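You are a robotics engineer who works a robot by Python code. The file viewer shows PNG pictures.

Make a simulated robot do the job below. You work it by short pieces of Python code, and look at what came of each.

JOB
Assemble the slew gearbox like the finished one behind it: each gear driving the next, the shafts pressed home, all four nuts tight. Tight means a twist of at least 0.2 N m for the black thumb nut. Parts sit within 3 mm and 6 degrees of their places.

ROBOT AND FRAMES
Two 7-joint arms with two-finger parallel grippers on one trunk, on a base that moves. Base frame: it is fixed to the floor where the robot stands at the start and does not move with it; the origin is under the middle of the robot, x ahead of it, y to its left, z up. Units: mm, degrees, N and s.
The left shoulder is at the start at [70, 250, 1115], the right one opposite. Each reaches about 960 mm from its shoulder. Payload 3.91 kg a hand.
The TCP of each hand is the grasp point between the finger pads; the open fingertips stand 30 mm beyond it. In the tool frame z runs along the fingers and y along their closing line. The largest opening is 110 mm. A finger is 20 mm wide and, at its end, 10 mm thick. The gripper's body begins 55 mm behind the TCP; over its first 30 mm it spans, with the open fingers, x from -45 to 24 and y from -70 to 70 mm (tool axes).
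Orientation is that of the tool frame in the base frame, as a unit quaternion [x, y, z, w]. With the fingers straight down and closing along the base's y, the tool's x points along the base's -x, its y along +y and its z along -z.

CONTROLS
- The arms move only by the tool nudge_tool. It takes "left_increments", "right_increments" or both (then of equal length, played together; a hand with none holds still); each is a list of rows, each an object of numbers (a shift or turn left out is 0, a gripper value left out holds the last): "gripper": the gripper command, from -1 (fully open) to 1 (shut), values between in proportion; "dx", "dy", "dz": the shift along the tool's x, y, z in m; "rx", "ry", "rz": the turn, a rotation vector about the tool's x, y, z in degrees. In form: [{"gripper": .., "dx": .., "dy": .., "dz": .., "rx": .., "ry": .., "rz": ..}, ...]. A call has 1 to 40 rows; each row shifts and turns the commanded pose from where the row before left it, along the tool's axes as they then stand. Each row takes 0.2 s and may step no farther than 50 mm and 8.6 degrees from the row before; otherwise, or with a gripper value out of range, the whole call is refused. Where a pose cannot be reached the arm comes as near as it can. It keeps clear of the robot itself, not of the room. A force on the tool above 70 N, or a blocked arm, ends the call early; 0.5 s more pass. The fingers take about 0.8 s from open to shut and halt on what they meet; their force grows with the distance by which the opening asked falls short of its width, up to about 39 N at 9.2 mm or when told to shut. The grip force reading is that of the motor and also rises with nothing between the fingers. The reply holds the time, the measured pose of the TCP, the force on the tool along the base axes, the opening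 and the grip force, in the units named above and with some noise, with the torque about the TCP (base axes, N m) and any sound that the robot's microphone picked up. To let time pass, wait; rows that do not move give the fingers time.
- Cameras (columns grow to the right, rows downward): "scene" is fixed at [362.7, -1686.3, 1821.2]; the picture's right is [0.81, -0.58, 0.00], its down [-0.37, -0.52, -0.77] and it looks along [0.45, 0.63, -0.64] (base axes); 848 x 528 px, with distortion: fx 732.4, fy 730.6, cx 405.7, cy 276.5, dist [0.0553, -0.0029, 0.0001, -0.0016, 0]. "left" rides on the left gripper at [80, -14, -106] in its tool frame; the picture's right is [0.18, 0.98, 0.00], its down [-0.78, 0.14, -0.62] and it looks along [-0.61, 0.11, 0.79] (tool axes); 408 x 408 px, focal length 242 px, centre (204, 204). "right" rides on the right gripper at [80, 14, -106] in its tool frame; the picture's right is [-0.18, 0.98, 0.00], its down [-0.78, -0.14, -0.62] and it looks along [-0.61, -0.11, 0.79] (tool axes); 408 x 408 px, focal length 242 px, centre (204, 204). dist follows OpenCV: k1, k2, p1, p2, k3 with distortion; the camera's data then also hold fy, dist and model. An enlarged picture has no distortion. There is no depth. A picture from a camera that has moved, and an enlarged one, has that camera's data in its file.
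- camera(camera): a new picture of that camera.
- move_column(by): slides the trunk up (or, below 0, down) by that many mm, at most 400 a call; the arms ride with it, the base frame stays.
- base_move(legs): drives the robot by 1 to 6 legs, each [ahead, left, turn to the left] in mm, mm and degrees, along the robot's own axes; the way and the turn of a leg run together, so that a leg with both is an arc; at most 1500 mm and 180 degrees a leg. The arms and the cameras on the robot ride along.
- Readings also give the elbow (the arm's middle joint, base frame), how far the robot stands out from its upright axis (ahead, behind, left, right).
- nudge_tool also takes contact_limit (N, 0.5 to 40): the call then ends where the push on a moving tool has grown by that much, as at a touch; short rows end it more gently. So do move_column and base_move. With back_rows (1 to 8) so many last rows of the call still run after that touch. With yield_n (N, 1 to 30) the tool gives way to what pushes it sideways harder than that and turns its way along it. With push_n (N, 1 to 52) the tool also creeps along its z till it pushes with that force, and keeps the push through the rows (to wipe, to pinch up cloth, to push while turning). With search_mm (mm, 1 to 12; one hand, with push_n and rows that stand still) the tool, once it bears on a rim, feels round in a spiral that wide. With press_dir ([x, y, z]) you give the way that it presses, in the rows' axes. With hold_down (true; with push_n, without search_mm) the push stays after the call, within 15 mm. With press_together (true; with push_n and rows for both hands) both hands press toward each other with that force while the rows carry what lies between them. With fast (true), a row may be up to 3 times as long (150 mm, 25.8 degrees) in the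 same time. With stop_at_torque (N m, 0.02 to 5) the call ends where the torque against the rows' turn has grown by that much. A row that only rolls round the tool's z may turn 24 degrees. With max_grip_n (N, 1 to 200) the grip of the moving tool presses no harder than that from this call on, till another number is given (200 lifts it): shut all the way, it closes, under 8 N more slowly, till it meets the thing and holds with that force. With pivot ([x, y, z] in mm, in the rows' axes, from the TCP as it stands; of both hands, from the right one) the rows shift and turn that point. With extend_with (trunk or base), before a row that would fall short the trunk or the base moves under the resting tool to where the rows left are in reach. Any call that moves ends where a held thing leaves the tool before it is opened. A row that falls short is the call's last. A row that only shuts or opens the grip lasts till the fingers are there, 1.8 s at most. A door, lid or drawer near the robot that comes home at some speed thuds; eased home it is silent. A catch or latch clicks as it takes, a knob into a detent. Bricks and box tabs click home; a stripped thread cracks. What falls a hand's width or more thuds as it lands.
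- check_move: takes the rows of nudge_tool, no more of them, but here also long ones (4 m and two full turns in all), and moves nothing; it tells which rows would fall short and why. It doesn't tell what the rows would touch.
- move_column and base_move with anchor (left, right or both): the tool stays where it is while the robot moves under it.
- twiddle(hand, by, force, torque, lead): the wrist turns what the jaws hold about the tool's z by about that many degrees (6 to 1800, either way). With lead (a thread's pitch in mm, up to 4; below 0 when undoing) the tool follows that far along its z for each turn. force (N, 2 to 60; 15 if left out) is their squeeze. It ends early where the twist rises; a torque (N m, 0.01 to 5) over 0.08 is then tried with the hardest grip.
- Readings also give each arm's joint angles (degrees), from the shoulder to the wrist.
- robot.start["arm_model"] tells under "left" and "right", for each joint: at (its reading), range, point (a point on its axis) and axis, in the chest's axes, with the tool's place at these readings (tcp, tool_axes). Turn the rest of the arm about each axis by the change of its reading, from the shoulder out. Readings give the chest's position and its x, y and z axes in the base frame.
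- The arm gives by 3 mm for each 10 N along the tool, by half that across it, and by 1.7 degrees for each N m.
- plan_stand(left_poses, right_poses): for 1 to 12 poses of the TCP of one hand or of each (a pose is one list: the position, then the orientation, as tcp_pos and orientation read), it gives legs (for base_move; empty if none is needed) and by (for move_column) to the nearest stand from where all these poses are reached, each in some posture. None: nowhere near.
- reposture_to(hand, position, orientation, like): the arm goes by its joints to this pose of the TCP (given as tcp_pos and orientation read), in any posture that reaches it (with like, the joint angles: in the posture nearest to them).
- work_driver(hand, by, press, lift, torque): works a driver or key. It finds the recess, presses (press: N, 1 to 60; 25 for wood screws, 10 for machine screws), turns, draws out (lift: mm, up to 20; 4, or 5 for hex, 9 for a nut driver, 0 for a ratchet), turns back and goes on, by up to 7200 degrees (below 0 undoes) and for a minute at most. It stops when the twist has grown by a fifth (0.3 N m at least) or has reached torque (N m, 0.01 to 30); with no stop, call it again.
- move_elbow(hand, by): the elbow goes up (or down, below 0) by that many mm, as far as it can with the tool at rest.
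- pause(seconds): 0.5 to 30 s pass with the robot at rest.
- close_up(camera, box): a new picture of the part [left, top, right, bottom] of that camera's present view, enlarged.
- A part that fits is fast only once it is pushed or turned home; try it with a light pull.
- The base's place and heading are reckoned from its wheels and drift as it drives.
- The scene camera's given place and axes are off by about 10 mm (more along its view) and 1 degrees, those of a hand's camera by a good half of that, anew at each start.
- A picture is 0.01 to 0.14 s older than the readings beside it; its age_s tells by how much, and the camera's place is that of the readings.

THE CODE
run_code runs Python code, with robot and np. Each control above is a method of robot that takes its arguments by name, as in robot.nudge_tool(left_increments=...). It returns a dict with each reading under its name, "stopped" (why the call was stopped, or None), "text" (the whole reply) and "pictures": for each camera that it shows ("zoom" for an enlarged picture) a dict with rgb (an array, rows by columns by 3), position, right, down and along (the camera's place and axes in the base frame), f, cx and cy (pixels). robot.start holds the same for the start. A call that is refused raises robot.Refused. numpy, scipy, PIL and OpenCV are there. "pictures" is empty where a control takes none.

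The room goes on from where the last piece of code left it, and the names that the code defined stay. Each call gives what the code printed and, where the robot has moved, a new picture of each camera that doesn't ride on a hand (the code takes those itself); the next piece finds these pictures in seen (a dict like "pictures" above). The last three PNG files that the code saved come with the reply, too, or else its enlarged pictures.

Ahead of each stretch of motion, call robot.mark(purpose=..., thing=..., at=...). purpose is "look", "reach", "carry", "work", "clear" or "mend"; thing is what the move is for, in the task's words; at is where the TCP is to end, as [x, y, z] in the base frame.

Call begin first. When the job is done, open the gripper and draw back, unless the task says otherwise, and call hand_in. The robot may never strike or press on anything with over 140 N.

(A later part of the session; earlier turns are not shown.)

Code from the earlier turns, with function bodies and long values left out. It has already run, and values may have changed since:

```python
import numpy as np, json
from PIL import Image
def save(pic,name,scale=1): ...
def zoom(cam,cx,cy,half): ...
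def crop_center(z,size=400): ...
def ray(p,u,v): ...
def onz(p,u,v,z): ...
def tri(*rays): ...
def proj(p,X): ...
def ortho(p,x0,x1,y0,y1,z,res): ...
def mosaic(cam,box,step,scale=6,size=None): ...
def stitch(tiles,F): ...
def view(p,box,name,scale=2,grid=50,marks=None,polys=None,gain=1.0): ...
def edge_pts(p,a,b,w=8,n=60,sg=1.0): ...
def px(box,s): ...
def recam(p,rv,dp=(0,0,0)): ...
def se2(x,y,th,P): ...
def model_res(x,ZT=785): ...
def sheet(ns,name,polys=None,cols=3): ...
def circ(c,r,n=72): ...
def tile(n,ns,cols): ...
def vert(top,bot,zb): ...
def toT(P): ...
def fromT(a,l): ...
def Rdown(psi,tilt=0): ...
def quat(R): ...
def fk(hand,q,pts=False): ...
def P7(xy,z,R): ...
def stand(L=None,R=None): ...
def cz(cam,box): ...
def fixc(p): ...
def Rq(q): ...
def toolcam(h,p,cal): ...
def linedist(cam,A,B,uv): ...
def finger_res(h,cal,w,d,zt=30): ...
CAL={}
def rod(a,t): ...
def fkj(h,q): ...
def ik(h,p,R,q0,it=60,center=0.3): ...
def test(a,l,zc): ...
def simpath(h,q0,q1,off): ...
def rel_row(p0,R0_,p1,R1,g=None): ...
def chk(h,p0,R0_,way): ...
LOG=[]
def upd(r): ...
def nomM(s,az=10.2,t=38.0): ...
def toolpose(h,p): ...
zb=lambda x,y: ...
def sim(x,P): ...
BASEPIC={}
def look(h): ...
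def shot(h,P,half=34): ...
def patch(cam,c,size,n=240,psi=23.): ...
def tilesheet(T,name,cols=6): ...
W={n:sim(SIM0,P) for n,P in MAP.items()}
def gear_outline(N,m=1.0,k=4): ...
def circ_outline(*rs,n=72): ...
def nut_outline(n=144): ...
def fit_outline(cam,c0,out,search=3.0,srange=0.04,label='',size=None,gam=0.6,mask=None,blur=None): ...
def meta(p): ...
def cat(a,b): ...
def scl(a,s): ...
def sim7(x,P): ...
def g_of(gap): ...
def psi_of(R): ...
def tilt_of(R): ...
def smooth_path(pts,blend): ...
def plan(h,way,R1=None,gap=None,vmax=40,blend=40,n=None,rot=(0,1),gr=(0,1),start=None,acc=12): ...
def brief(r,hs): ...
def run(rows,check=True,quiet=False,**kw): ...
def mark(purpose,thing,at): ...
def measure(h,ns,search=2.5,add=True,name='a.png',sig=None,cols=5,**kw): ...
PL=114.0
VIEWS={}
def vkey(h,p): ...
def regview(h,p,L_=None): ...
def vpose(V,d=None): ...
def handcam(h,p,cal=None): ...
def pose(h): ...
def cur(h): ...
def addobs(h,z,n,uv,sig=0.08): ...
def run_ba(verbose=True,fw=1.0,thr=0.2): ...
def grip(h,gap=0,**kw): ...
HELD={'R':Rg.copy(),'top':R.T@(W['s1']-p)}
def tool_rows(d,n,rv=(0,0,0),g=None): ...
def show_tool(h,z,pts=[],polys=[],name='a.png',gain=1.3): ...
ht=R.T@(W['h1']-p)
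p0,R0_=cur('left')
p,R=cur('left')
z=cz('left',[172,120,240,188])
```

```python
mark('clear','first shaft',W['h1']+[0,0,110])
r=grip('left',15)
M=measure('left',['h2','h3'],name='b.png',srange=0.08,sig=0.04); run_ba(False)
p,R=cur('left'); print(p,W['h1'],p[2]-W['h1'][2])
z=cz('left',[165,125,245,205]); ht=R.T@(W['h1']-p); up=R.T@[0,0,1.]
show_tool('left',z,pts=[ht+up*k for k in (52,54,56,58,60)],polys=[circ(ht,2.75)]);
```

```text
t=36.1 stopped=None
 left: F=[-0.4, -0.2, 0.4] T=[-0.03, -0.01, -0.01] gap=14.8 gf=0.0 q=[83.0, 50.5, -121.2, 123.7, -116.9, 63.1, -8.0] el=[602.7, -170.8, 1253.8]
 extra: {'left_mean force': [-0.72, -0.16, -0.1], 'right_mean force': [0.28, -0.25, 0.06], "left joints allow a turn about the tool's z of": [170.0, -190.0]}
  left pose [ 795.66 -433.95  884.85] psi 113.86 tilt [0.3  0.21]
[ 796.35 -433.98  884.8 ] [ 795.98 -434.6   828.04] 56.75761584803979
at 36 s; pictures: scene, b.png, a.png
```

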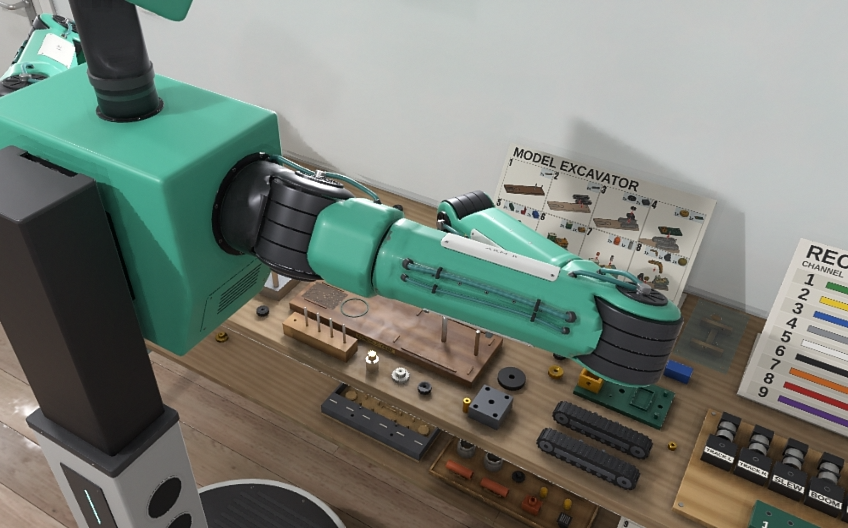

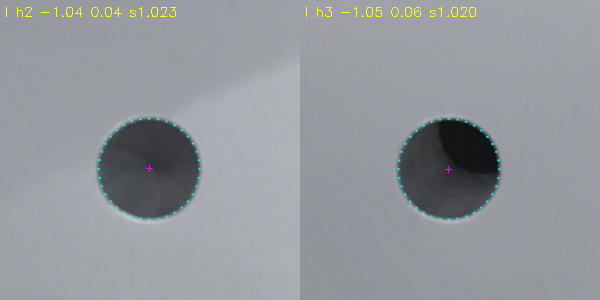

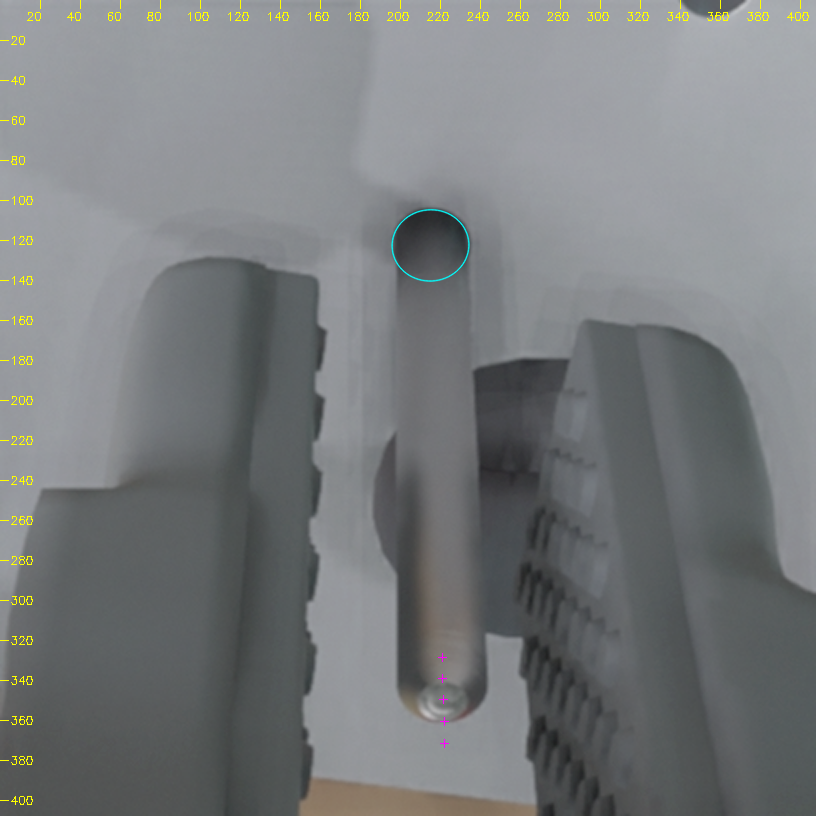

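```python
ORD=['','first','second','third','fourth','fifth']
def fetch_shaft(i):
    n=f's{i}'; p,R=pose('left'); tg=W[n]+[0,0,1]
    mark('reach',ORD[i]+' shaft',tg)
    r=run({'left':plan('left',[[p[0],p[1],945],[tg[0],tg[1],945],tg],Rdown(PL),gap=17,blend=[25,35],acc=10)})
    assert not r['stopped']
    z=cz('left',[165,125,245,205]); p,R=cur('left'); v1=show_tool('left',z,pts=[R.T@(W[n]-p),R.T@(W[f'r{i}']-p)],name=None)
    print('top in tool',R.T@(W[n]-p)); e=R.T@(W[n]-p)
    assert abs(e[1])<2.2 and abs(e[0])<3
    r=grip('left'); pg,Rg=cur('left'); HELD.clear(); HELD.update(R=Rg.copy(),top=(e+Rg.T@(W[n]-pg))/2)
    assert 2.5<r['left_finger_gap']<5.5
    tg=W[f'h{i}']+[0,0,HELD['top'][2]+75+13]
    mark('carry',ORD[i]+' shaft',W[f'h{i}']+[0,0,57])
    r=run({'left':plan('left',[[pg[0],pg[1],995],[tg[0],tg[1],995],tg],Rg,blend=[55,40])})
    assert not r['stopped']
    return v1
def aim_shaft(i,v1=None):
    hs=[f'h{k}' for k in range(i,min(i+3,6))]
    M=measure('left',hs,name='b.png',srange=0.08,sig=0.04); run_ba(False); p,R=cur('left'); ht=R.T@(W[f'h{i}']-p)
    z=cz('left',[172,100,240,168]); tc=toolcam('left',z,CAL['left']); zt_=HELD['top'][2]+72.8
    # horizontal patch in tool frame; far half of the end is hidden by the shaft itself
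    o=fit_outline(tc,[HELD['top'][0],0.3,zt_],(circ_outline(2.5,n=120),0),search=2.0,srange=0.05,mask=lambda Q:(Q[:,0]>-0.2)*1.0)
    tip=o['c']; print('hole in tool',ht,'tip',tip,'top',HELD['top'],'tilt now',tilt_of(R),'at grasp',tilt_of(HELD['R']))
    v2=show_tool('left',z,polys=[circ(ht,2.75),circ(tip,2.5)],name=None)
    Image.fromarray(np.hstack([v1,v2]) if v1 is not None else v2).save('a.png'); HELD['tip']=tip; HELD['hole']=ht
v1=fetch_shaft(2); aim_shaft(2,v1)
```

```text
t=39.7 stopped=None
 left: F=[-0.1, -0.2, -0.2] T=[-0.01, 0.01, 0.0] gap=15.7 gf=0.0 q=[73.4, 9.4, -115.0, 118.9, -118.6, 75.2, 27.9] el=[806.9, -352.4, 1174.9]
 extra: {"left joints allow a turn about the tool's z of": [220.0, -180.0]}
  left pose [ 803.22 -711.17  878.72] psi 114.04 tilt [-0.12 -0.08]
top in tool [0.67 1.05 1.79]
t=40.3 stopped=None
 left: F=[0.1, -0.1, 0.3] T=[-0.01, 0.04, 0.0] gap=3.7 gf=38.7 q=[73.3, 9.4, -115.0, 118.8, -118.5, 75.1, 27.8] el=[806.9, -352.4, 1174.9]
 extra: {'left_mean force': [-0.1, 0.11, 0.01], 'right_mean force': [0.04, -0.35, -0.08], "left joints allow a turn about the tool's z of": [220.0, -180.0]}
  left pose [ 802.82 -711.42  878.58] psi 113.99 tilt [-0.22 -0.05]
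t=43.5 stopped=None
 left: F=[0.1, 0.1, 0.3] T=[0.01, -0.01, 0.03] gap=3.7 gf=39.2 q=[82.5, 50.1, -116.1, 128.4, -114.8, 68.8, -4.9] el=[607.0, -166.9, 1255.2]
 extra: {"left joints allow a turn about the tool's z of": [180.0, -190.0]}
  left pose [ 790.51 -460.03  918.53] psi 113.98 tilt [-0.3  -0.07]
hole in tool [ 0.79 -0.91 89.89] tip [-0.04  0.3  74.52] top [0.64 0.81 1.72] tilt now [-0.3 -0.1] at grasp [-0.22 -0.05]
at 43 s; pictures: scene, b.png, a.png
```

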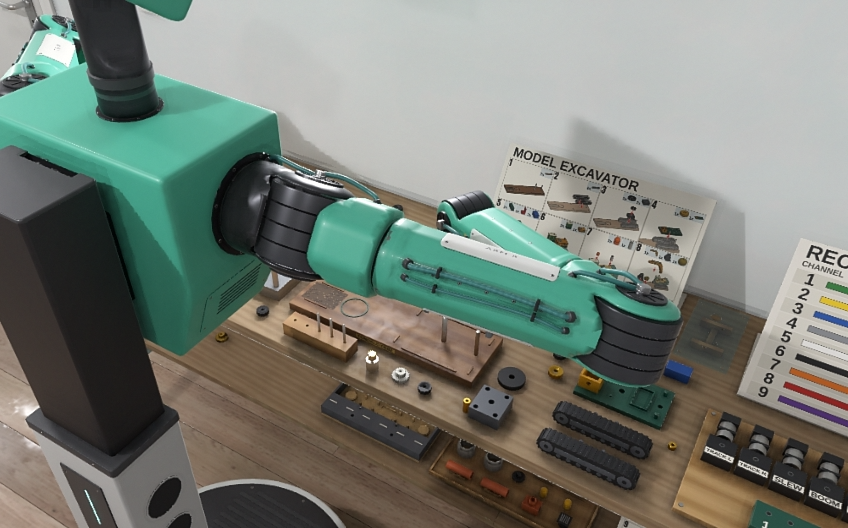

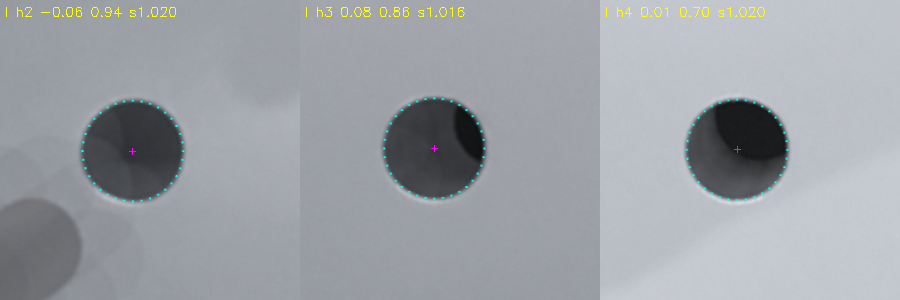

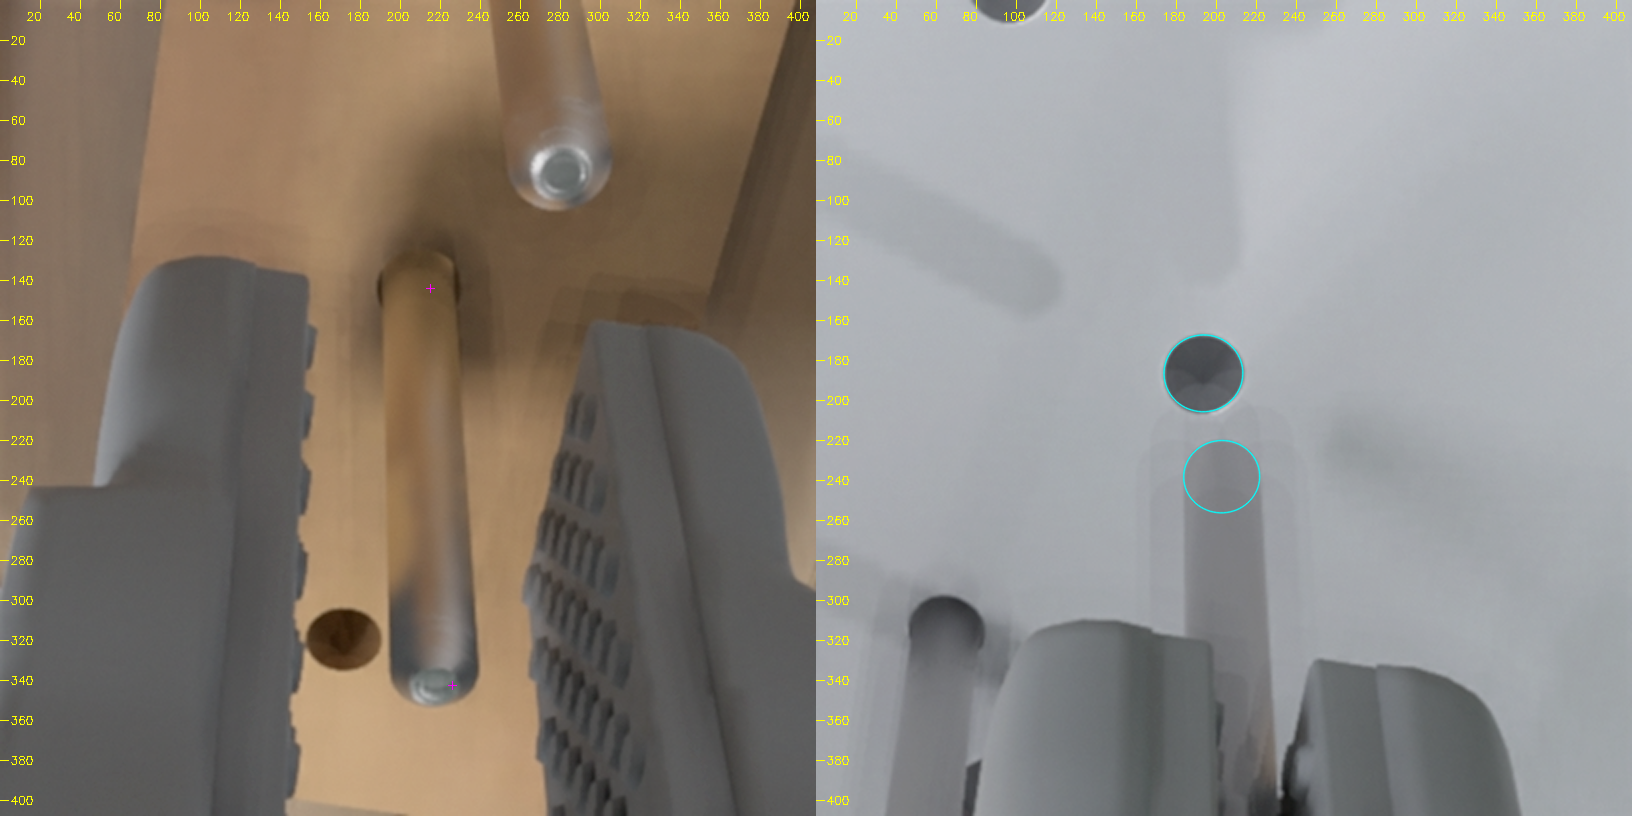

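```python
def press_shaft(i):
    p0,R0_=cur('left'); tip,ht=HELD['tip'],HELD['hole']; tx=0.65*tip[0]+0.35*HELD['top'][0]
    gapz=ht[2]-(tip[2]+2.2); dn=R0_.T@[0,0,-1.]
    mark('work',ORD[i]+' shaft',W[f'h{i}']+[0,0,57])
    d1=np.array([ht[0]-tx,ht[1]-tip[1],0])+np.array([0,0,gapz])-dn*4
    r=run({'left':tool_rows(d1,2)+tool_rows(dn*32,7)},check=False,contact_limit=18)
    p,R=cur('left'); h=p[2]-W[f'h{i}'][2]-HELD['top'][2]; print('top above plate',h)
    if h>58.5: return False
    mark('clear',ORD[i]+' shaft',W[f'h{i}']+[0,0,110])
    r=grip('left',15); p,R=cur('left')
    z=cz('left',[165,125,245,205]); ht=R.T@(W[f'h{i}']-p); up=R.T@[0,0,1.]
    show_tool('left',z,pts=[ht+up*k for k in (52,56,60)],polys=[circ(ht,2.75)],name='c.png'); return True
press_shaft(2)
```

```text
t=45.9 stopped=stopped in row 9 (left hand): the force on the tool changed by as much as was asked; the commanded pose now lies on the row's line, as far along as the tool got
 left: F=[0.8, -0.2, 0.6] T=[-0.03, 0.0, 0.0] gap=3.7 gf=38.7 q=[78.7, 48.8, -116.7, 125.3, -118.1, 66.9, -4.9] el=[611.3, -176.3, 1233.6]
 extra: {"left joints allow a turn about the tool's z of": [180.0, -190.0], 'stopped in row 9 (left hand)': "the force on the tool changed by as much as was asked; the commanded pose now lies on the row's line, as far along as the tool got"}
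  left pose [ 791.95 -461.36  886.35] psi 114.01 tilt [-0.31 -0.11]
top above plate 56.4518023444681
t=47.0 stopped=None
 left: F=[0.1, -0.7, 0.1] T=[0.0, -0.01, -0.01] gap=14.6 gf=0.1 q=[78.7, 48.8, -116.7, 125.3, -118.1, 67.0, -5.0] el=[611.3, -176.3, 1233.6]
 extra: {'left_mean force': [0.05, 0.17, 0.07], 'right_mean force': [0.13, 0.15, 0.17], "left joints allow a turn about the tool's z of": [180.0, -190.0]}
  left pose [ 791.59 -461.11  886.61] psi 114.04 tilt [-0.39 -0.05]
at 47 s; pictures: scene, c.png
```

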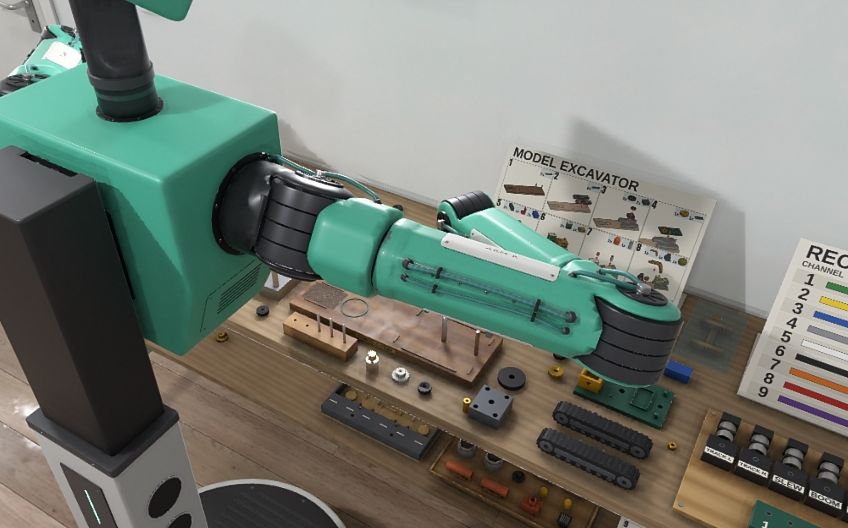

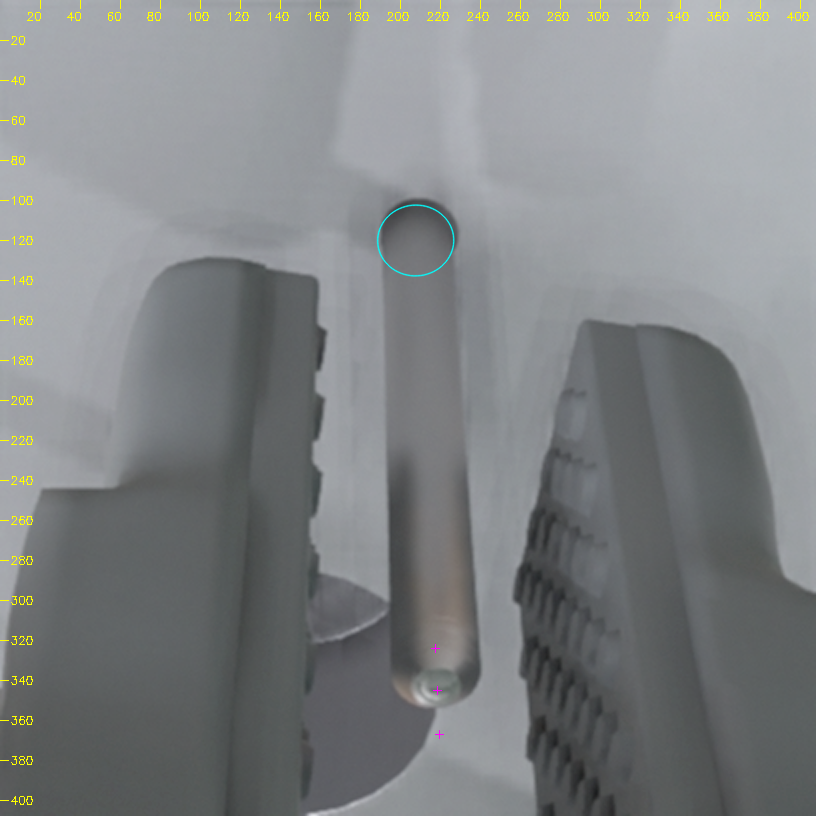

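```python
print([ (l['t'],l.get('heard')) for l in LOG[-8:]])
mark('work','second shaft',W['h2']+[0,0,57])
r=grip('left'); p0,R0_=cur('left')
r=run({'left':tool_rows([0,0,-3],3)+tool_rows([0,0,0],2)},check=False,contact_limit=6)
p,R=cur('left'); print(p-p0)
z=cz('left',[172,120,240,188]); show_tool('left',z,polys=[circ(R.T@(W['h2']-p),2.75)]);
```

```text
[(33.9, 'snap'), (35.3, None), (36.1, None), (39.7, None), (40.3, None), (43.5, None), (45.9, None), (47.0, None)]
t=47.6 stopped=None
 left: F=[-1.5, 0.5, 2.2] T=[0.06, -0.04, -0.02] gap=3.8 gf=39.1 q=[78.7, 48.7, -116.7, 125.2, -118.1, 67.1, -4.8] el=[612.4, -174.7, 1232.1]
 extra: {'left_mean force': [-0.19, 0.56, 0.54], 'right_mean force': [-0.13, 0.1, 0.16], "left joints allow a turn about the tool's z of": [180.0, -190.0], 'heard': 'snap'}
  left pose [ 791.79 -461.89  886.45] psi 114.00 tilt [-0.38  0.  ]
t=48.8 stopped=stopped in row 4 (left hand): the force on the tool changed by as much as was asked; the commanded pose now lies on the row's line, as far along as the tool got
 left: F=[0.8, 0.5, 0.6] T=[-0.02, -0.02, -0.01] gap=3.8 gf=39.4 q=[78.6, 48.7, -116.6, 125.3, -118.1, 67.1, -4.9] el=[612.4, -174.7, 1232.1]
 extra: {"left joints allow a turn about the tool's z of": [180.0, -190.0], 'heard': 'pop', 'stopped in row 4 (left hand)': "the force on the tool changed by as much as was asked; the commanded pose now lies on the row's line, as far along as the tool got"}
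  left pose [ 791.66 -461.9   886.33] psi 114.06 tilt [-0.45 -0.01]
[-0.13 -0.   -0.12]
at 49 s; pictures: scene, a.png
```

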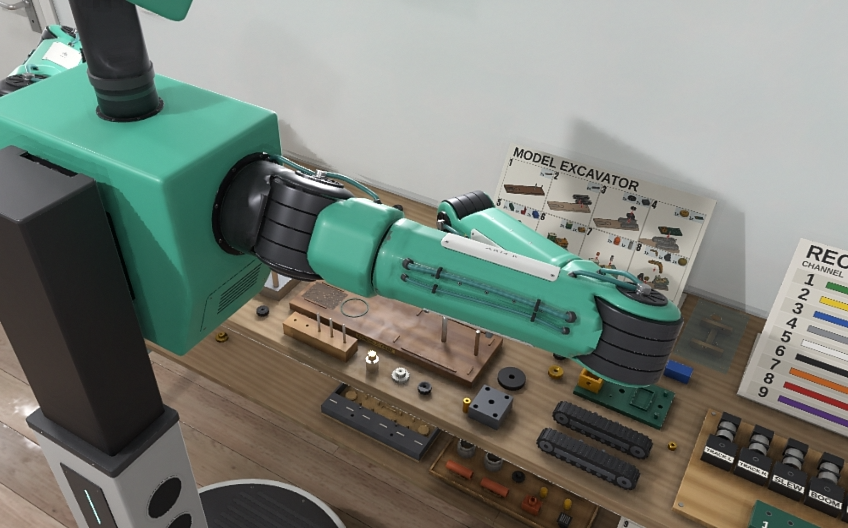

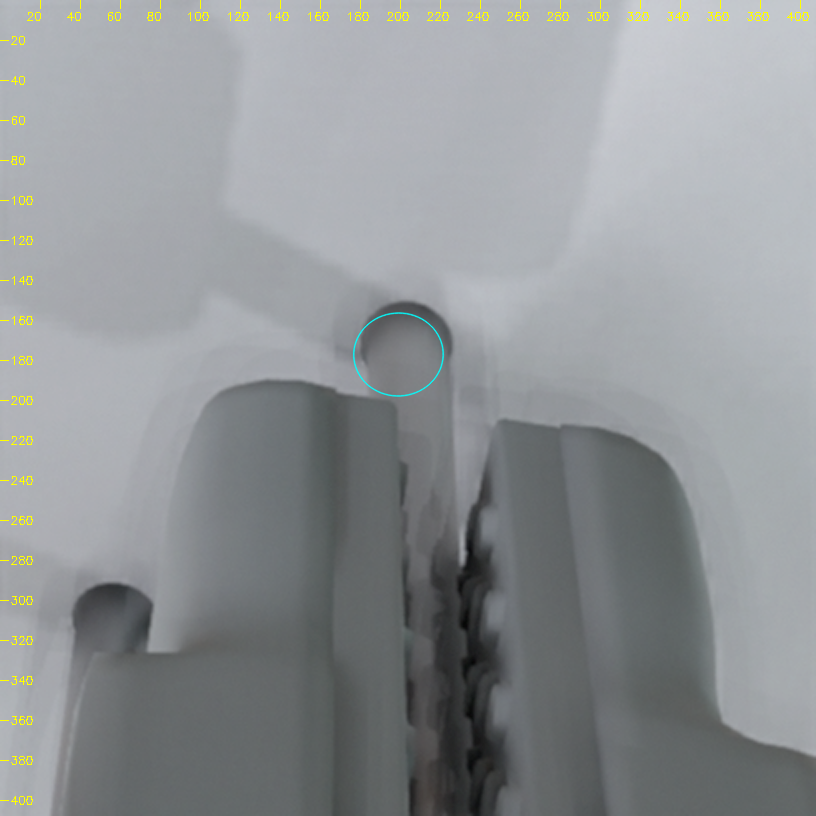

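```python
p0,R0_=cur('left')
r=run({'left':tool_rows([0,0,0],5)},check=False,push_n=15)
print(r['text'][-400:])
p,R=cur('left'); print(p-p0)
z=cz('left',[172,120,240,188]); show_tool('left',z,polys=[circ(R.T@(W['h2']-p),2.75)]);
```

```text
t=50.0 stopped=None
 left: F=[-3.1, 0.8, 14.9] T=[0.06, -0.02, 0.04] gap=3.8 gf=39.3 q=[78.5, 48.7, -116.5, 125.1, -118.1, 67.1, -5.1] el=[615.2, -174.7, 1231.2]
 extra: {'left_mean force': [-1.7, 1.12, 13.83], 'right_mean force': [-0.04, 0.16, -0.16], "left joints allow a turn about the tool's z of": [180.0, -190.0], 'heard': 'snap'}
  left pose [ 791.81 -461.89  886.37] psi 114.05 tilt [-0.28  0.02]
.8, -109.8, 80.0, -120.7]
right_elbow: [889.8, -1339.2, 1251.3]
left joints allow a turn about the tool's z of: [180.0, -190.0]
trunk travel left (down, up): [-730.0, 210.0]
robot x, y, heading: [512.6, -804.9, 22.8]
stands out: [450.0, 290.0, 618.0, 716.0]
chest position: [512.6, -804.7, 1294.7]
chest axes: [[0.9205, 0.3908, -0.0015], [-0.3908, 0.9205, 0.0008], [0.0017, -0.0001, 1.0]]
heard: snap
[0.15 0.01 0.05]
at 50 s; pictures: scene, a.png
```

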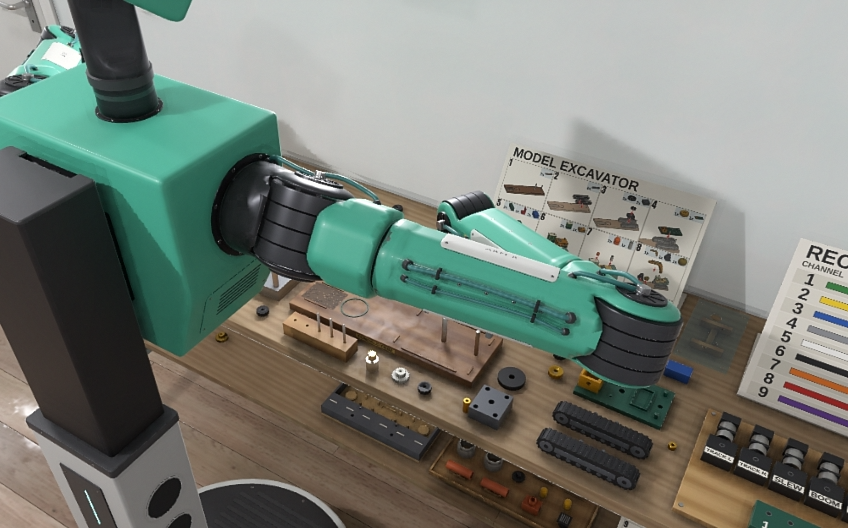

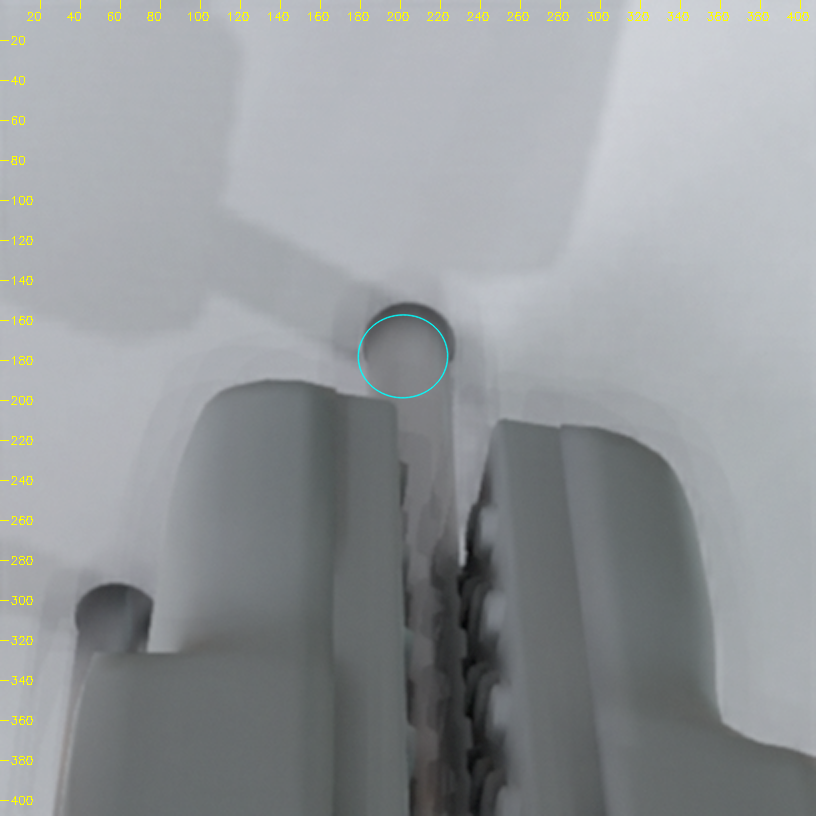

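```python
mark('clear','second shaft',W['h2']+[0,0,110])
r=grip('left',15)
v1=fetch_shaft(3); aim_shaft(3,v1); print(W['h1'],W['h3'],VIEWS[vkey('left',BASEPIC['left'])]['d'])
```

```text
t=51.6 stopped=None
 left: F=[0.4, 0.8, 0.8] T=[-0.02, -0.02, -0.02] gap=14.8 gf=0.0 q=[78.5, 48.9, -116.4, 125.4, -118.3, 67.1, -4.9] el=[610.3, -175.6, 1230.3]
 extra: {'left_mean force': [-0.34, 0.07, -0.59], 'right_mean force': [0.29, 0.3, -0.1], "left joints allow a turn about the tool's z of": [180.0, -190.0]}
  left pose [ 791.45 -461.34  886.72] psi 114.05 tilt [-0.28 -0.04]
t=54.6 stopped=None
 left: F=[-0.4, -0.9, 0.4] T=[0.02, 0.01, -0.01] gap=17.1 gf=0.0 q=[69.3, 6.3, -111.6, 114.7, -119.3, 78.5, 26.5] el=[810.9, -381.3, 1147.3]
 extra: {"left joints allow a turn about the tool's z of": [210.0, -180.0]}
  left pose [ 814.86 -740.22  873.29] psi 114.00 tilt [-0.07 -0.08]
top in tool [-0.73  0.23 -3.42]
t=55.1 stopped=None
 left: F=[-0.2, 0.1, 0.4] T=[0.03, 0.01, -0.02] gap=3.9 gf=39.6 q=[69.4, 6.3, -111.5, 114.7, -119.1, 78.6, 26.4] el=[808.2, -374.0, 1148.8]
 extra: {'left_mean force': [0.02, 0.02, -0.22], 'right_mean force': [0.12, -0.04, -0.16], "left joints allow a turn about the tool's z of": [210.0, -180.0]}
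  left pose [ 814.88 -740.12  872.74] psi 114.01 tilt [-0.09  0.01]
t=58.4 stopped=None
 left: F=[0.8, 0.4, -0.2] T=[0.03, -0.01, -0.01] gap=3.8 gf=39.3 q=[77.3, 46.8, -109.5, 124.8, -114.6, 72.2, -5.6] el=[626.0, -180.0, 1225.1]
 extra: {"left joints allow a turn about the tool's z of": [180.0, -190.0]}
  left pose [ 816.4  -475.43  910.77] psi 113.98 tilt [-0.12 -0.03]
hole in tool [ 0.58 -0.13 82.99] tip [-1.2   0.37 69.1 ] top [-0.69  0.26 -3.7 ] tilt now [-0.14 -0.02] at grasp [-0.09  0.01]
[ 796.06 -434.45  827.96] [ 816.21 -475.78  827.99] [-0.34  0.15  0.21  0.01  0.02 -0.  ]
at 58 s; pictures: scene, b.png, a.png
```

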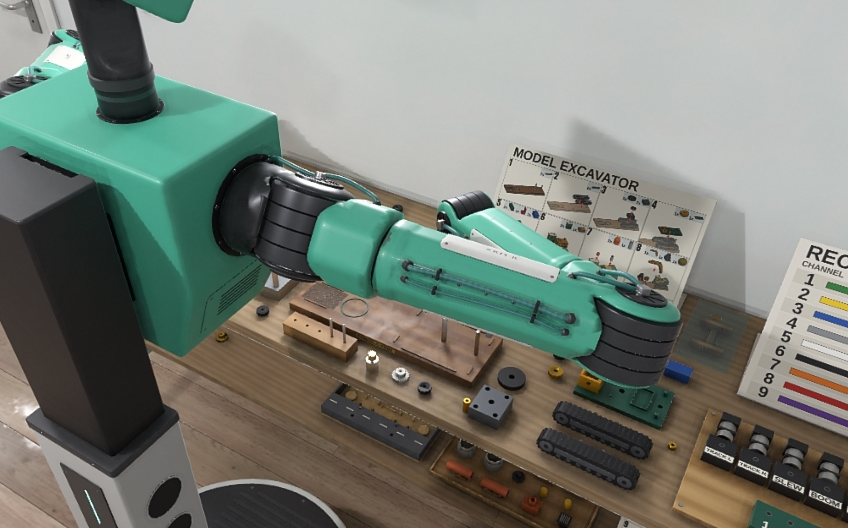

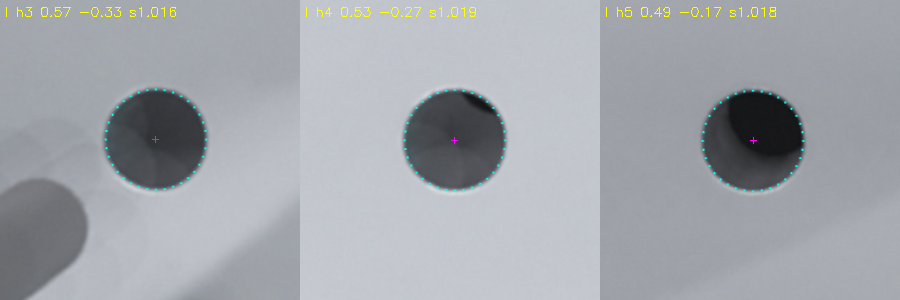

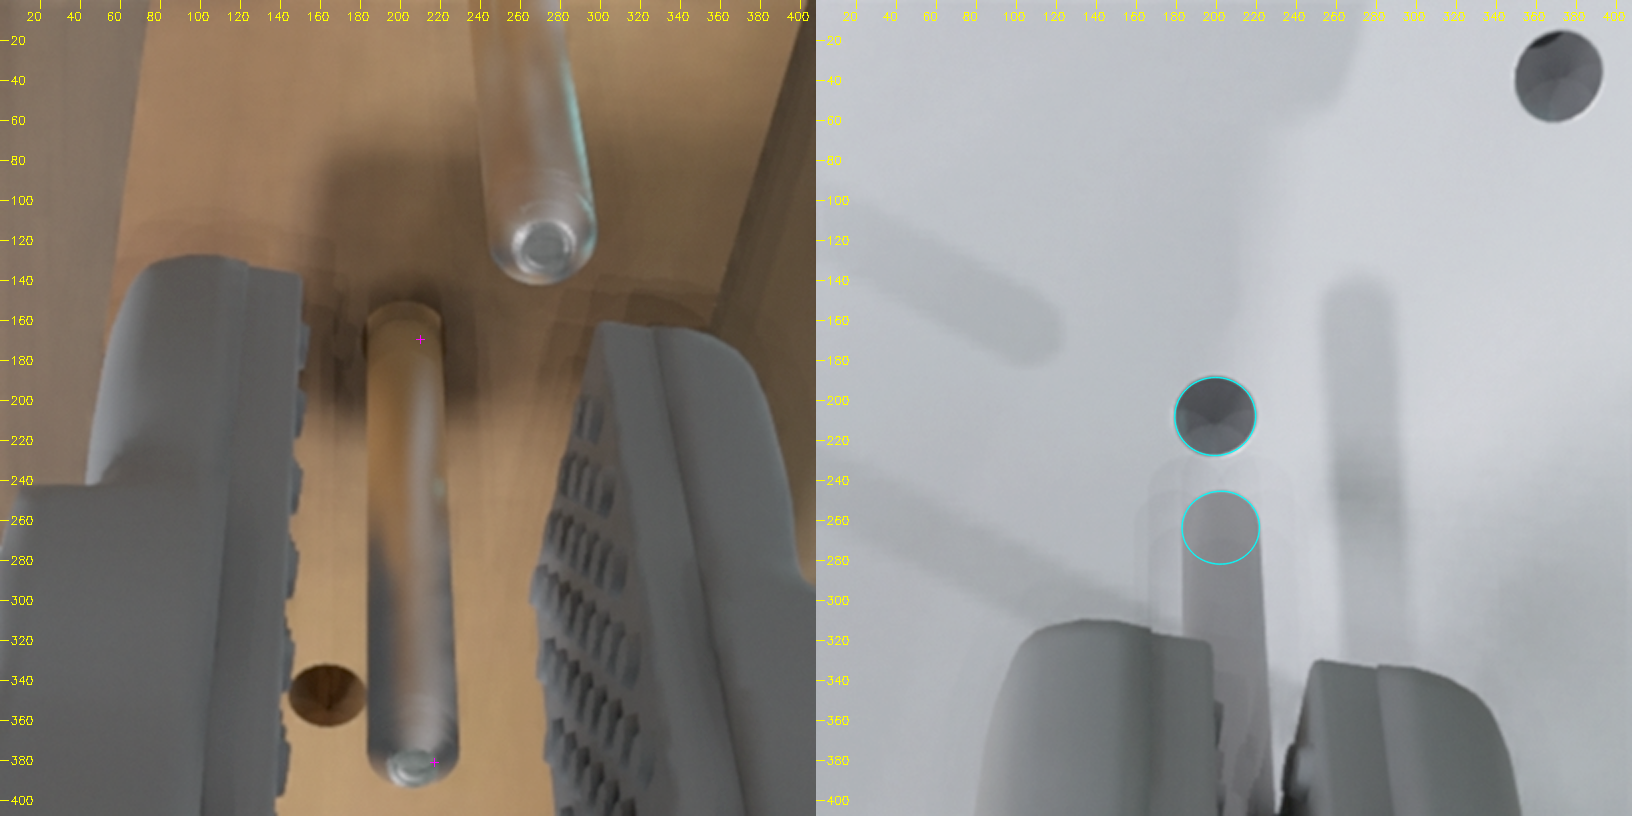

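```python
def press_shaft(i):
    p0,R0_=cur('left'); tip,ht=HELD['tip'],HELD['hole']; tx=0.65*tip[0]+0.35*HELD['top'][0]
    gapz=ht[2]-(tip[2]+2.2); dn=R0_.T@[0,0,-1.]
    mark('work',ORD[i]+' shaft',W[f'h{i}']+[0,0,57])
    d1=np.array([ht[0]-tx,ht[1]-tip[1],0])+np.array([0,0,gapz])-dn*4
    r=run({'left':tool_rows(d1,2)+tool_rows(dn*21.5,5)},check=False,contact_limit=10); heard=[r.get('heard')]
    p,R=cur('left'); h=p[2]-W[f'h{i}'][2]-HELD['top'][2]; print('top above plate',h)
    if h>62: return False
    r=run({'left':tool_rows([0,0,0],6)},check=False,push_n=15); heard.append(r.get('heard'))
    p,R=cur('left'); h=p[2]-W[f'h{i}'][2]-HELD['top'][2]; print('top above plate',h,heard)
    if h>58 or 'snap' not in heard: return False
    mark('clear',ORD[i]+' shaft',W[f'h{i}']+[0,0,110])
    r=grip('left',15); p,R=cur('left')
    z=cz('left',[165,125,245,205]); ht=R.T@(W[f'h{i}']-p); up=R.T@[0,0,1.]
    show_tool('left',z,pts=[ht+up*k for k in (52,56,60)],polys=[circ(ht,2.75)],name='c.png'); return True
print(press_shaft(3))
```

```text
t=60.1 stopped=None
 left: F=[-1.2, 1.6, -0.1] T=[0.08, 0.09, 0.0] gap=3.8 gf=39.2 q=[74.5, 45.5, -110.4, 122.2, -117.4, 70.6, -5.4] el=[631.7, -184.7, 1209.8]
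 extra: {"left joints allow a turn about the tool's z of": [180.0, -190.0]}
  left pose [ 817.35 -476.07  882.68] psi 114.02 tilt [-0.18  0.18]
top above plate 58.38822786893207
t=61.5 stopped=None
 left: F=[-2.6, 4.3, 15.3] T=[0.12, 0.06, 0.01] gap=3.8 gf=38.9 q=[74.2, 45.4, -110.4, 121.8, -117.7, 70.4, -5.6] el=[628.9, -186.8, 1205.7]
 extra: {'left_mean force': [-2.57, 4.17, 13.01], 'right_mean force': [-0.29, 0.06, -0.01], "left joints allow a turn about the tool's z of": [180.0, -190.0], 'heard': 'snap'}
  left pose [ 815.93 -475.78  881.24] psi 113.97 tilt [-0.07  0.29]
top above plate 56.94579759781585 [None, 'snap']
t=63.0 stopped=None
 left: F=[-0.4, -0.4, -0.8] T=[0.01, -0.01, -0.01] gap=14.8 gf=0.0 q=[74.1, 45.7, -110.4, 122.2, -117.8, 70.4, -5.6] el=[628.6, -186.0, 1204.5]
 extra: {'left_mean force': [0.23, 0.02, -0.5], 'right_mean force': [0.17, 0.08, -0.22], "left joints allow a turn about the tool's z of": [180.0, -190.0]}
  left pose [ 816.14 -475.95  881.13] psi 113.98 tilt [-0.07  0.08]
True
at 63 s; pictures: scene, c.png
```

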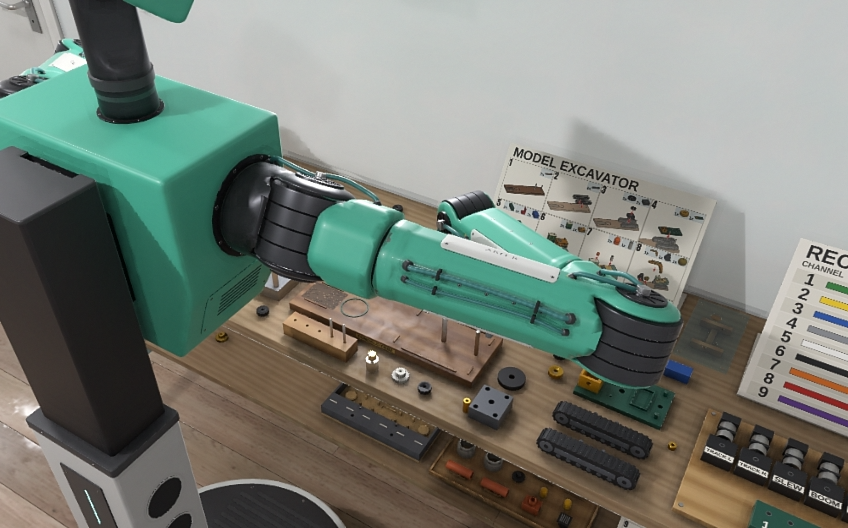

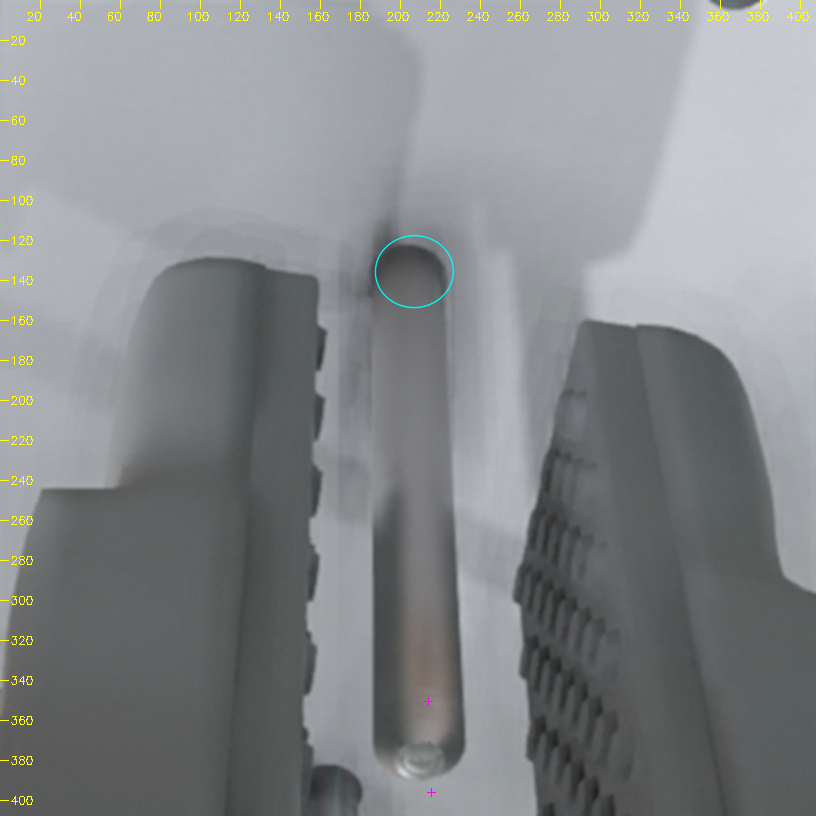

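```python
for k in (4,5): W[f's{k}']=W[f's{k}']; print(W[f's{k}'])
def fetch_shaft(i,comp=4.0):
    n=f's{i}'; p,R=pose('left'); tg=W[n]+[0,0,1]
    mark('reach',ORD[i]+' shaft',tg)
    r=run({'left':plan('left',[[p[0],p[1],950],[tg[0],tg[1],950],tg+[0,0,comp]],Rdown(PL),gap=17,blend=[25,35],acc=10)})
    assert not r['stopped']
    z=cz('left',[165,125,245,205]); p,R=cur('left'); v1=show_tool('left',z,pts=[R.T@(W[n]-p),R.T@(W[f'r{i}']-p)],name=None)
    print('top in tool',R.T@(W[n]-p)); e=R.T@(W[n]-p)
    assert abs(e[1])<2.2 and abs(e[0])<3
    r=grip('left'); pg,Rg=cur('left'); HELD.clear(); HELD.update(R=Rg.copy(),top=(e+Rg.T@(W[n]-pg))/2)
    assert 2.5<r['left_finger_gap']<5.5
    tg=W[f'h{i}']+[0,0,HELD['top'][2]+75+13]
    mark('carry',ORD[i]+' shaft',W[f'h{i}']+[0,0,57])
    r=run({'left':plan('left',[[pg[0],pg[1],995],[tg[0],tg[1],995],tg],Rg,blend=[55,40])})
    assert not r['stopped']
    return v1
v1=fetch_shaft(4); aim_shaft(4,v1); print(W['h1'],W['h3'],VIEWS[vkey('left',BASEPIC['left'])]['d'])
```

```text
[ 826.23 -767.47  876.8 ]
[ 838.02 -794.87  876.82]
t=66.1 stopped=None
 left: F=[0.1, -0.3, 1.1] T=[0.0, -0.04, -0.02] gap=16.3 gf=0.1 q=[67.4, 2.8, -108.6, 111.4, -118.7, 80.9, 25.5] el=[815.8, -402.9, 1134.5]
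 extra: {"left joints allow a turn about the tool's z of": [210.0, -180.0]}
  left pose [ 826.08 -769.09  877.19] psi 114.05 tilt [-0.09 -0.47]
top in tool [-1.42 -0.8   0.38]
t=66.7 stopped=None
 left: F=[-0.5, 0.0, 1.1] T=[-0.03, -0.01, 0.01] gap=3.8 gf=39.3 q=[67.4, 2.8, -108.5, 111.3, -118.5, 80.9, 25.4] el=[815.7, -402.5, 1132.6]
 extra: {'left_mean force': [0.38, 0.12, -0.14], 'right_mean force': [0.24, -0.27, 0.13], "left joints allow a turn about the tool's z of": [210.0, -180.0]}
  left pose [ 826.54 -768.39  876.92] psi 114.09 tilt [-0.09 -0.34]
t=69.7 stopped=None
 left: F=[-0.1, -0.8, 0.2] T=[-0.01, -0.03, 0.0] gap=3.7 gf=39.2 q=[74.0, 43.8, -106.4, 126.3, -116.5, 75.4, -1.3] el=[639.7, -190.1, 1208.9]
 extra: {"left joints allow a turn about the tool's z of": [180.0, -200.0]}
  left pose [ 811.65 -505.68  916.32] psi 114.07 tilt [ 0.14 -0.26]
hole in tool [-0.17  1.66 88.62] tip [-2.67  0.35 73.05] top [-1.19 -0.44  0.25] tilt now [ 0.16 -0.24] at grasp [-0.09 -0.34]
[ 795.98 -434.47  827.86] [ 816.15 -475.82  827.9 ] [ 0.31  0.21  0.22  0.02 -0.01 -0.02]
at 70 s; pictures: scene, b.png, a.png
```

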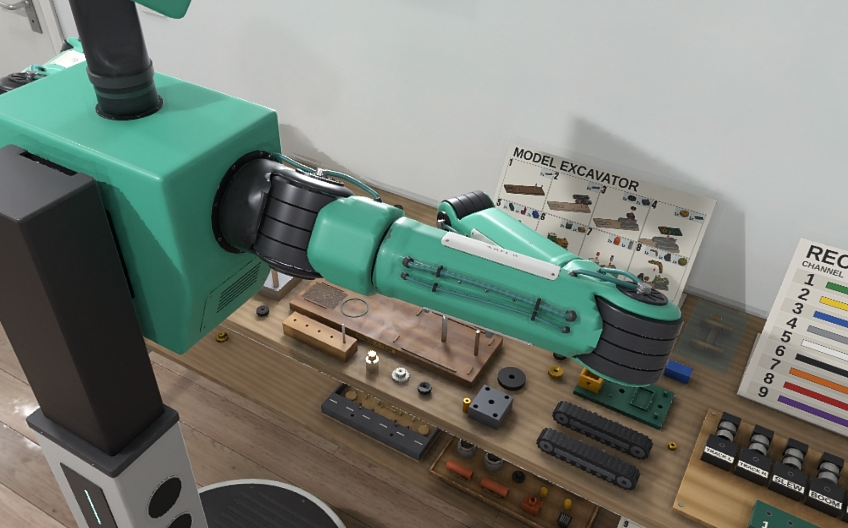

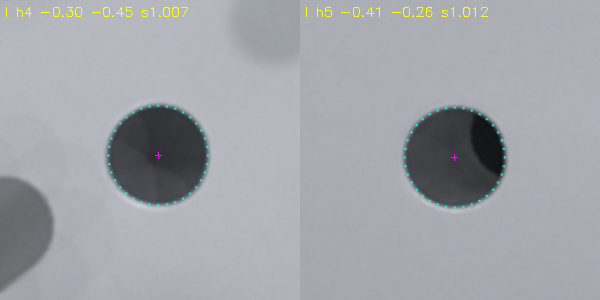

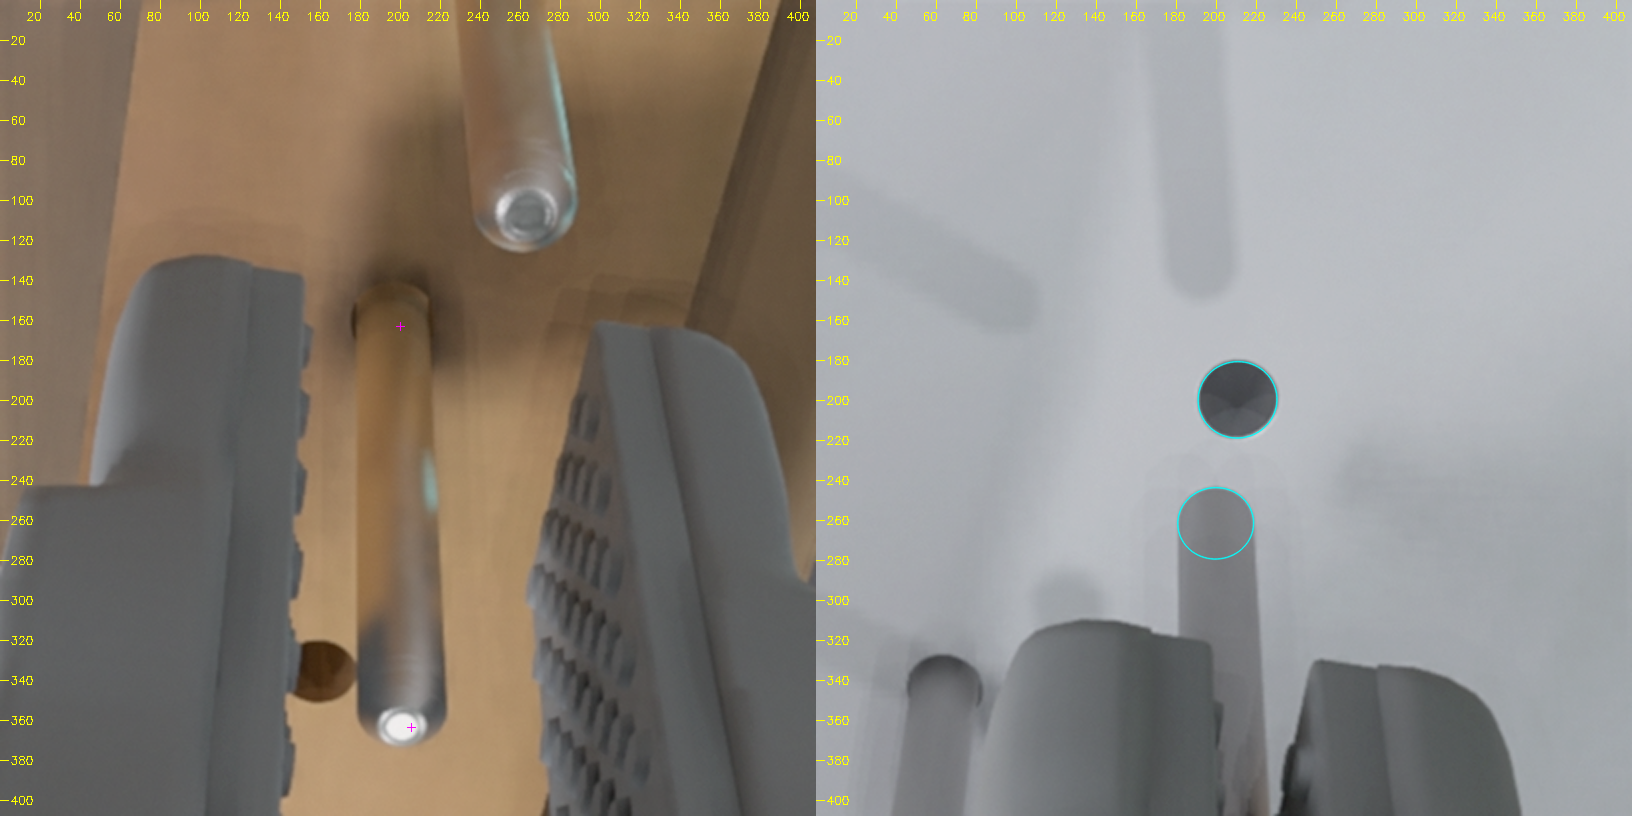

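```python
ok=press_shaft(4); print(ok)
if ok:
    v1=fetch_shaft(5,4.5); aim_shaft(5,v1); print(W['h1'],W['h3'],VIEWS[vkey('left',BASEPIC['left'])]['d'])
```

```text
t=71.6 stopped=None
 left: F=[-0.4, 2.3, 0.5] T=[0.09, -0.05, 0.02] gap=3.7 gf=38.9 q=[70.9, 42.6, -107.7, 123.8, -120.2, 73.6, -1.1] el=[642.7, -202.3, 1190.4]
 extra: {"left joints allow a turn about the tool's z of": [190.0, -210.0]}
  left pose [ 811.28 -507.76  886.91] psi 114.07 tilt [ 0.14 -0.1 ]
top above plate 58.74335914132891
t=73.0 stopped=None
 left: F=[-1.3, 1.9, 15.1] T=[0.05, 0.03, 0.0] gap=3.7 gf=38.8 q=[70.7, 42.6, -107.7, 123.5, -120.2, 73.4, -1.3] el=[643.5, -196.0, 1190.2]
 extra: {'left_mean force': [-0.47, 3.36, 13.25], 'right_mean force': [0.07, -0.08, -0.04], "left joints allow a turn about the tool's z of": [190.0, -210.0], 'heard': 'snap'}
  left pose [ 811.32 -507.95  885.54] psi 114.06 tilt [ 0.22 -0.06]
top above plate 57.37455797694244 [None, 'snap']
t=74.5 stopped=None
 left: F=[-0.3, 0.2, 0.2] T=[-0.01, 0.0, 0.01] gap=14.3 gf=0.1 q=[70.7, 42.7, -107.6, 123.7, -120.1, 73.4, -1.3] el=[641.7, -196.0, 1190.2]
 extra: {'left_mean force': [0.44, 0.47, -0.64], 'right_mean force': [-0.15, 0.14, -0.2], "left joints allow a turn about the tool's z of": [190.0, -210.0]}
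  left pose [ 811.07 -508.07  885.13] psi 114.11 tilt [ 0.1  -0.13]
True
t=77.5 stopped=None
 left: F=[0.3, 0.3, 0.5] T=[0.0, 0.0, -0.01] gap=16.6 gf=0.1 q=[64.5, -0.9, -106.5, 106.7, -119.4, 83.3, 23.7] el=[819.9, -429.1, 1120.1]
 extra: {"left joints allow a turn about the tool's z of": [210.0, -180.0]}
  left pose [ 837.31 -796.55  876.36] psi 113.67 tilt [-0.07  0.01]
top in tool [-1.22 -1.28 -0.43]
t=78.0 stopped=None
 left: F=[0.3, 0.2, -0.5] T=[-0.03, 0.01, 0.02] gap=3.6 gf=39.3 q=[64.6, -0.9, -106.4, 106.6, -119.1, 83.3, 23.6] el=[819.9, -429.1, 1120.1]
 extra: {'left_mean force': [0.13, -0.02, 0.27], 'right_mean force': [-0.19, -0.02, -0.31], "left joints allow a turn about the tool's z of": [210.0, -180.0]}
  left pose [ 838.07 -795.88  875.69] psi 113.68 tilt [-0.09  0.03]
t=81.2 stopped=None
 left: F=[-0.9, -0.7, -0.2] T=[0.04, 0.01, 0.05] gap=3.5 gf=38.3 q=[70.2, 39.7, -101.0, 122.5, -116.1, 79.0, -2.5] el=[656.6, -210.0, 1187.7]
 extra: {"left joints allow a turn about the tool's z of": [180.0, -200.0]}
  left pose [ 837.43 -524.39  915.93] psi 113.71 tilt [-0.13 -0.  ]
hole in tool [ 0.58 -2.63 88.06] tip [-2.61  0.28 72.04] top [-1.07 -0.79 -0.76] tilt now [-0.13  0.02] at grasp [-0.09  0.03]
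[ 795.98 -434.51  827.83] [ 816.14 -475.86  827.87] [ 0.05  0.25  0.07  0.02 -0.    0.  ]
at 81 s; pictures: scene, c.png, b.png, a.png
```

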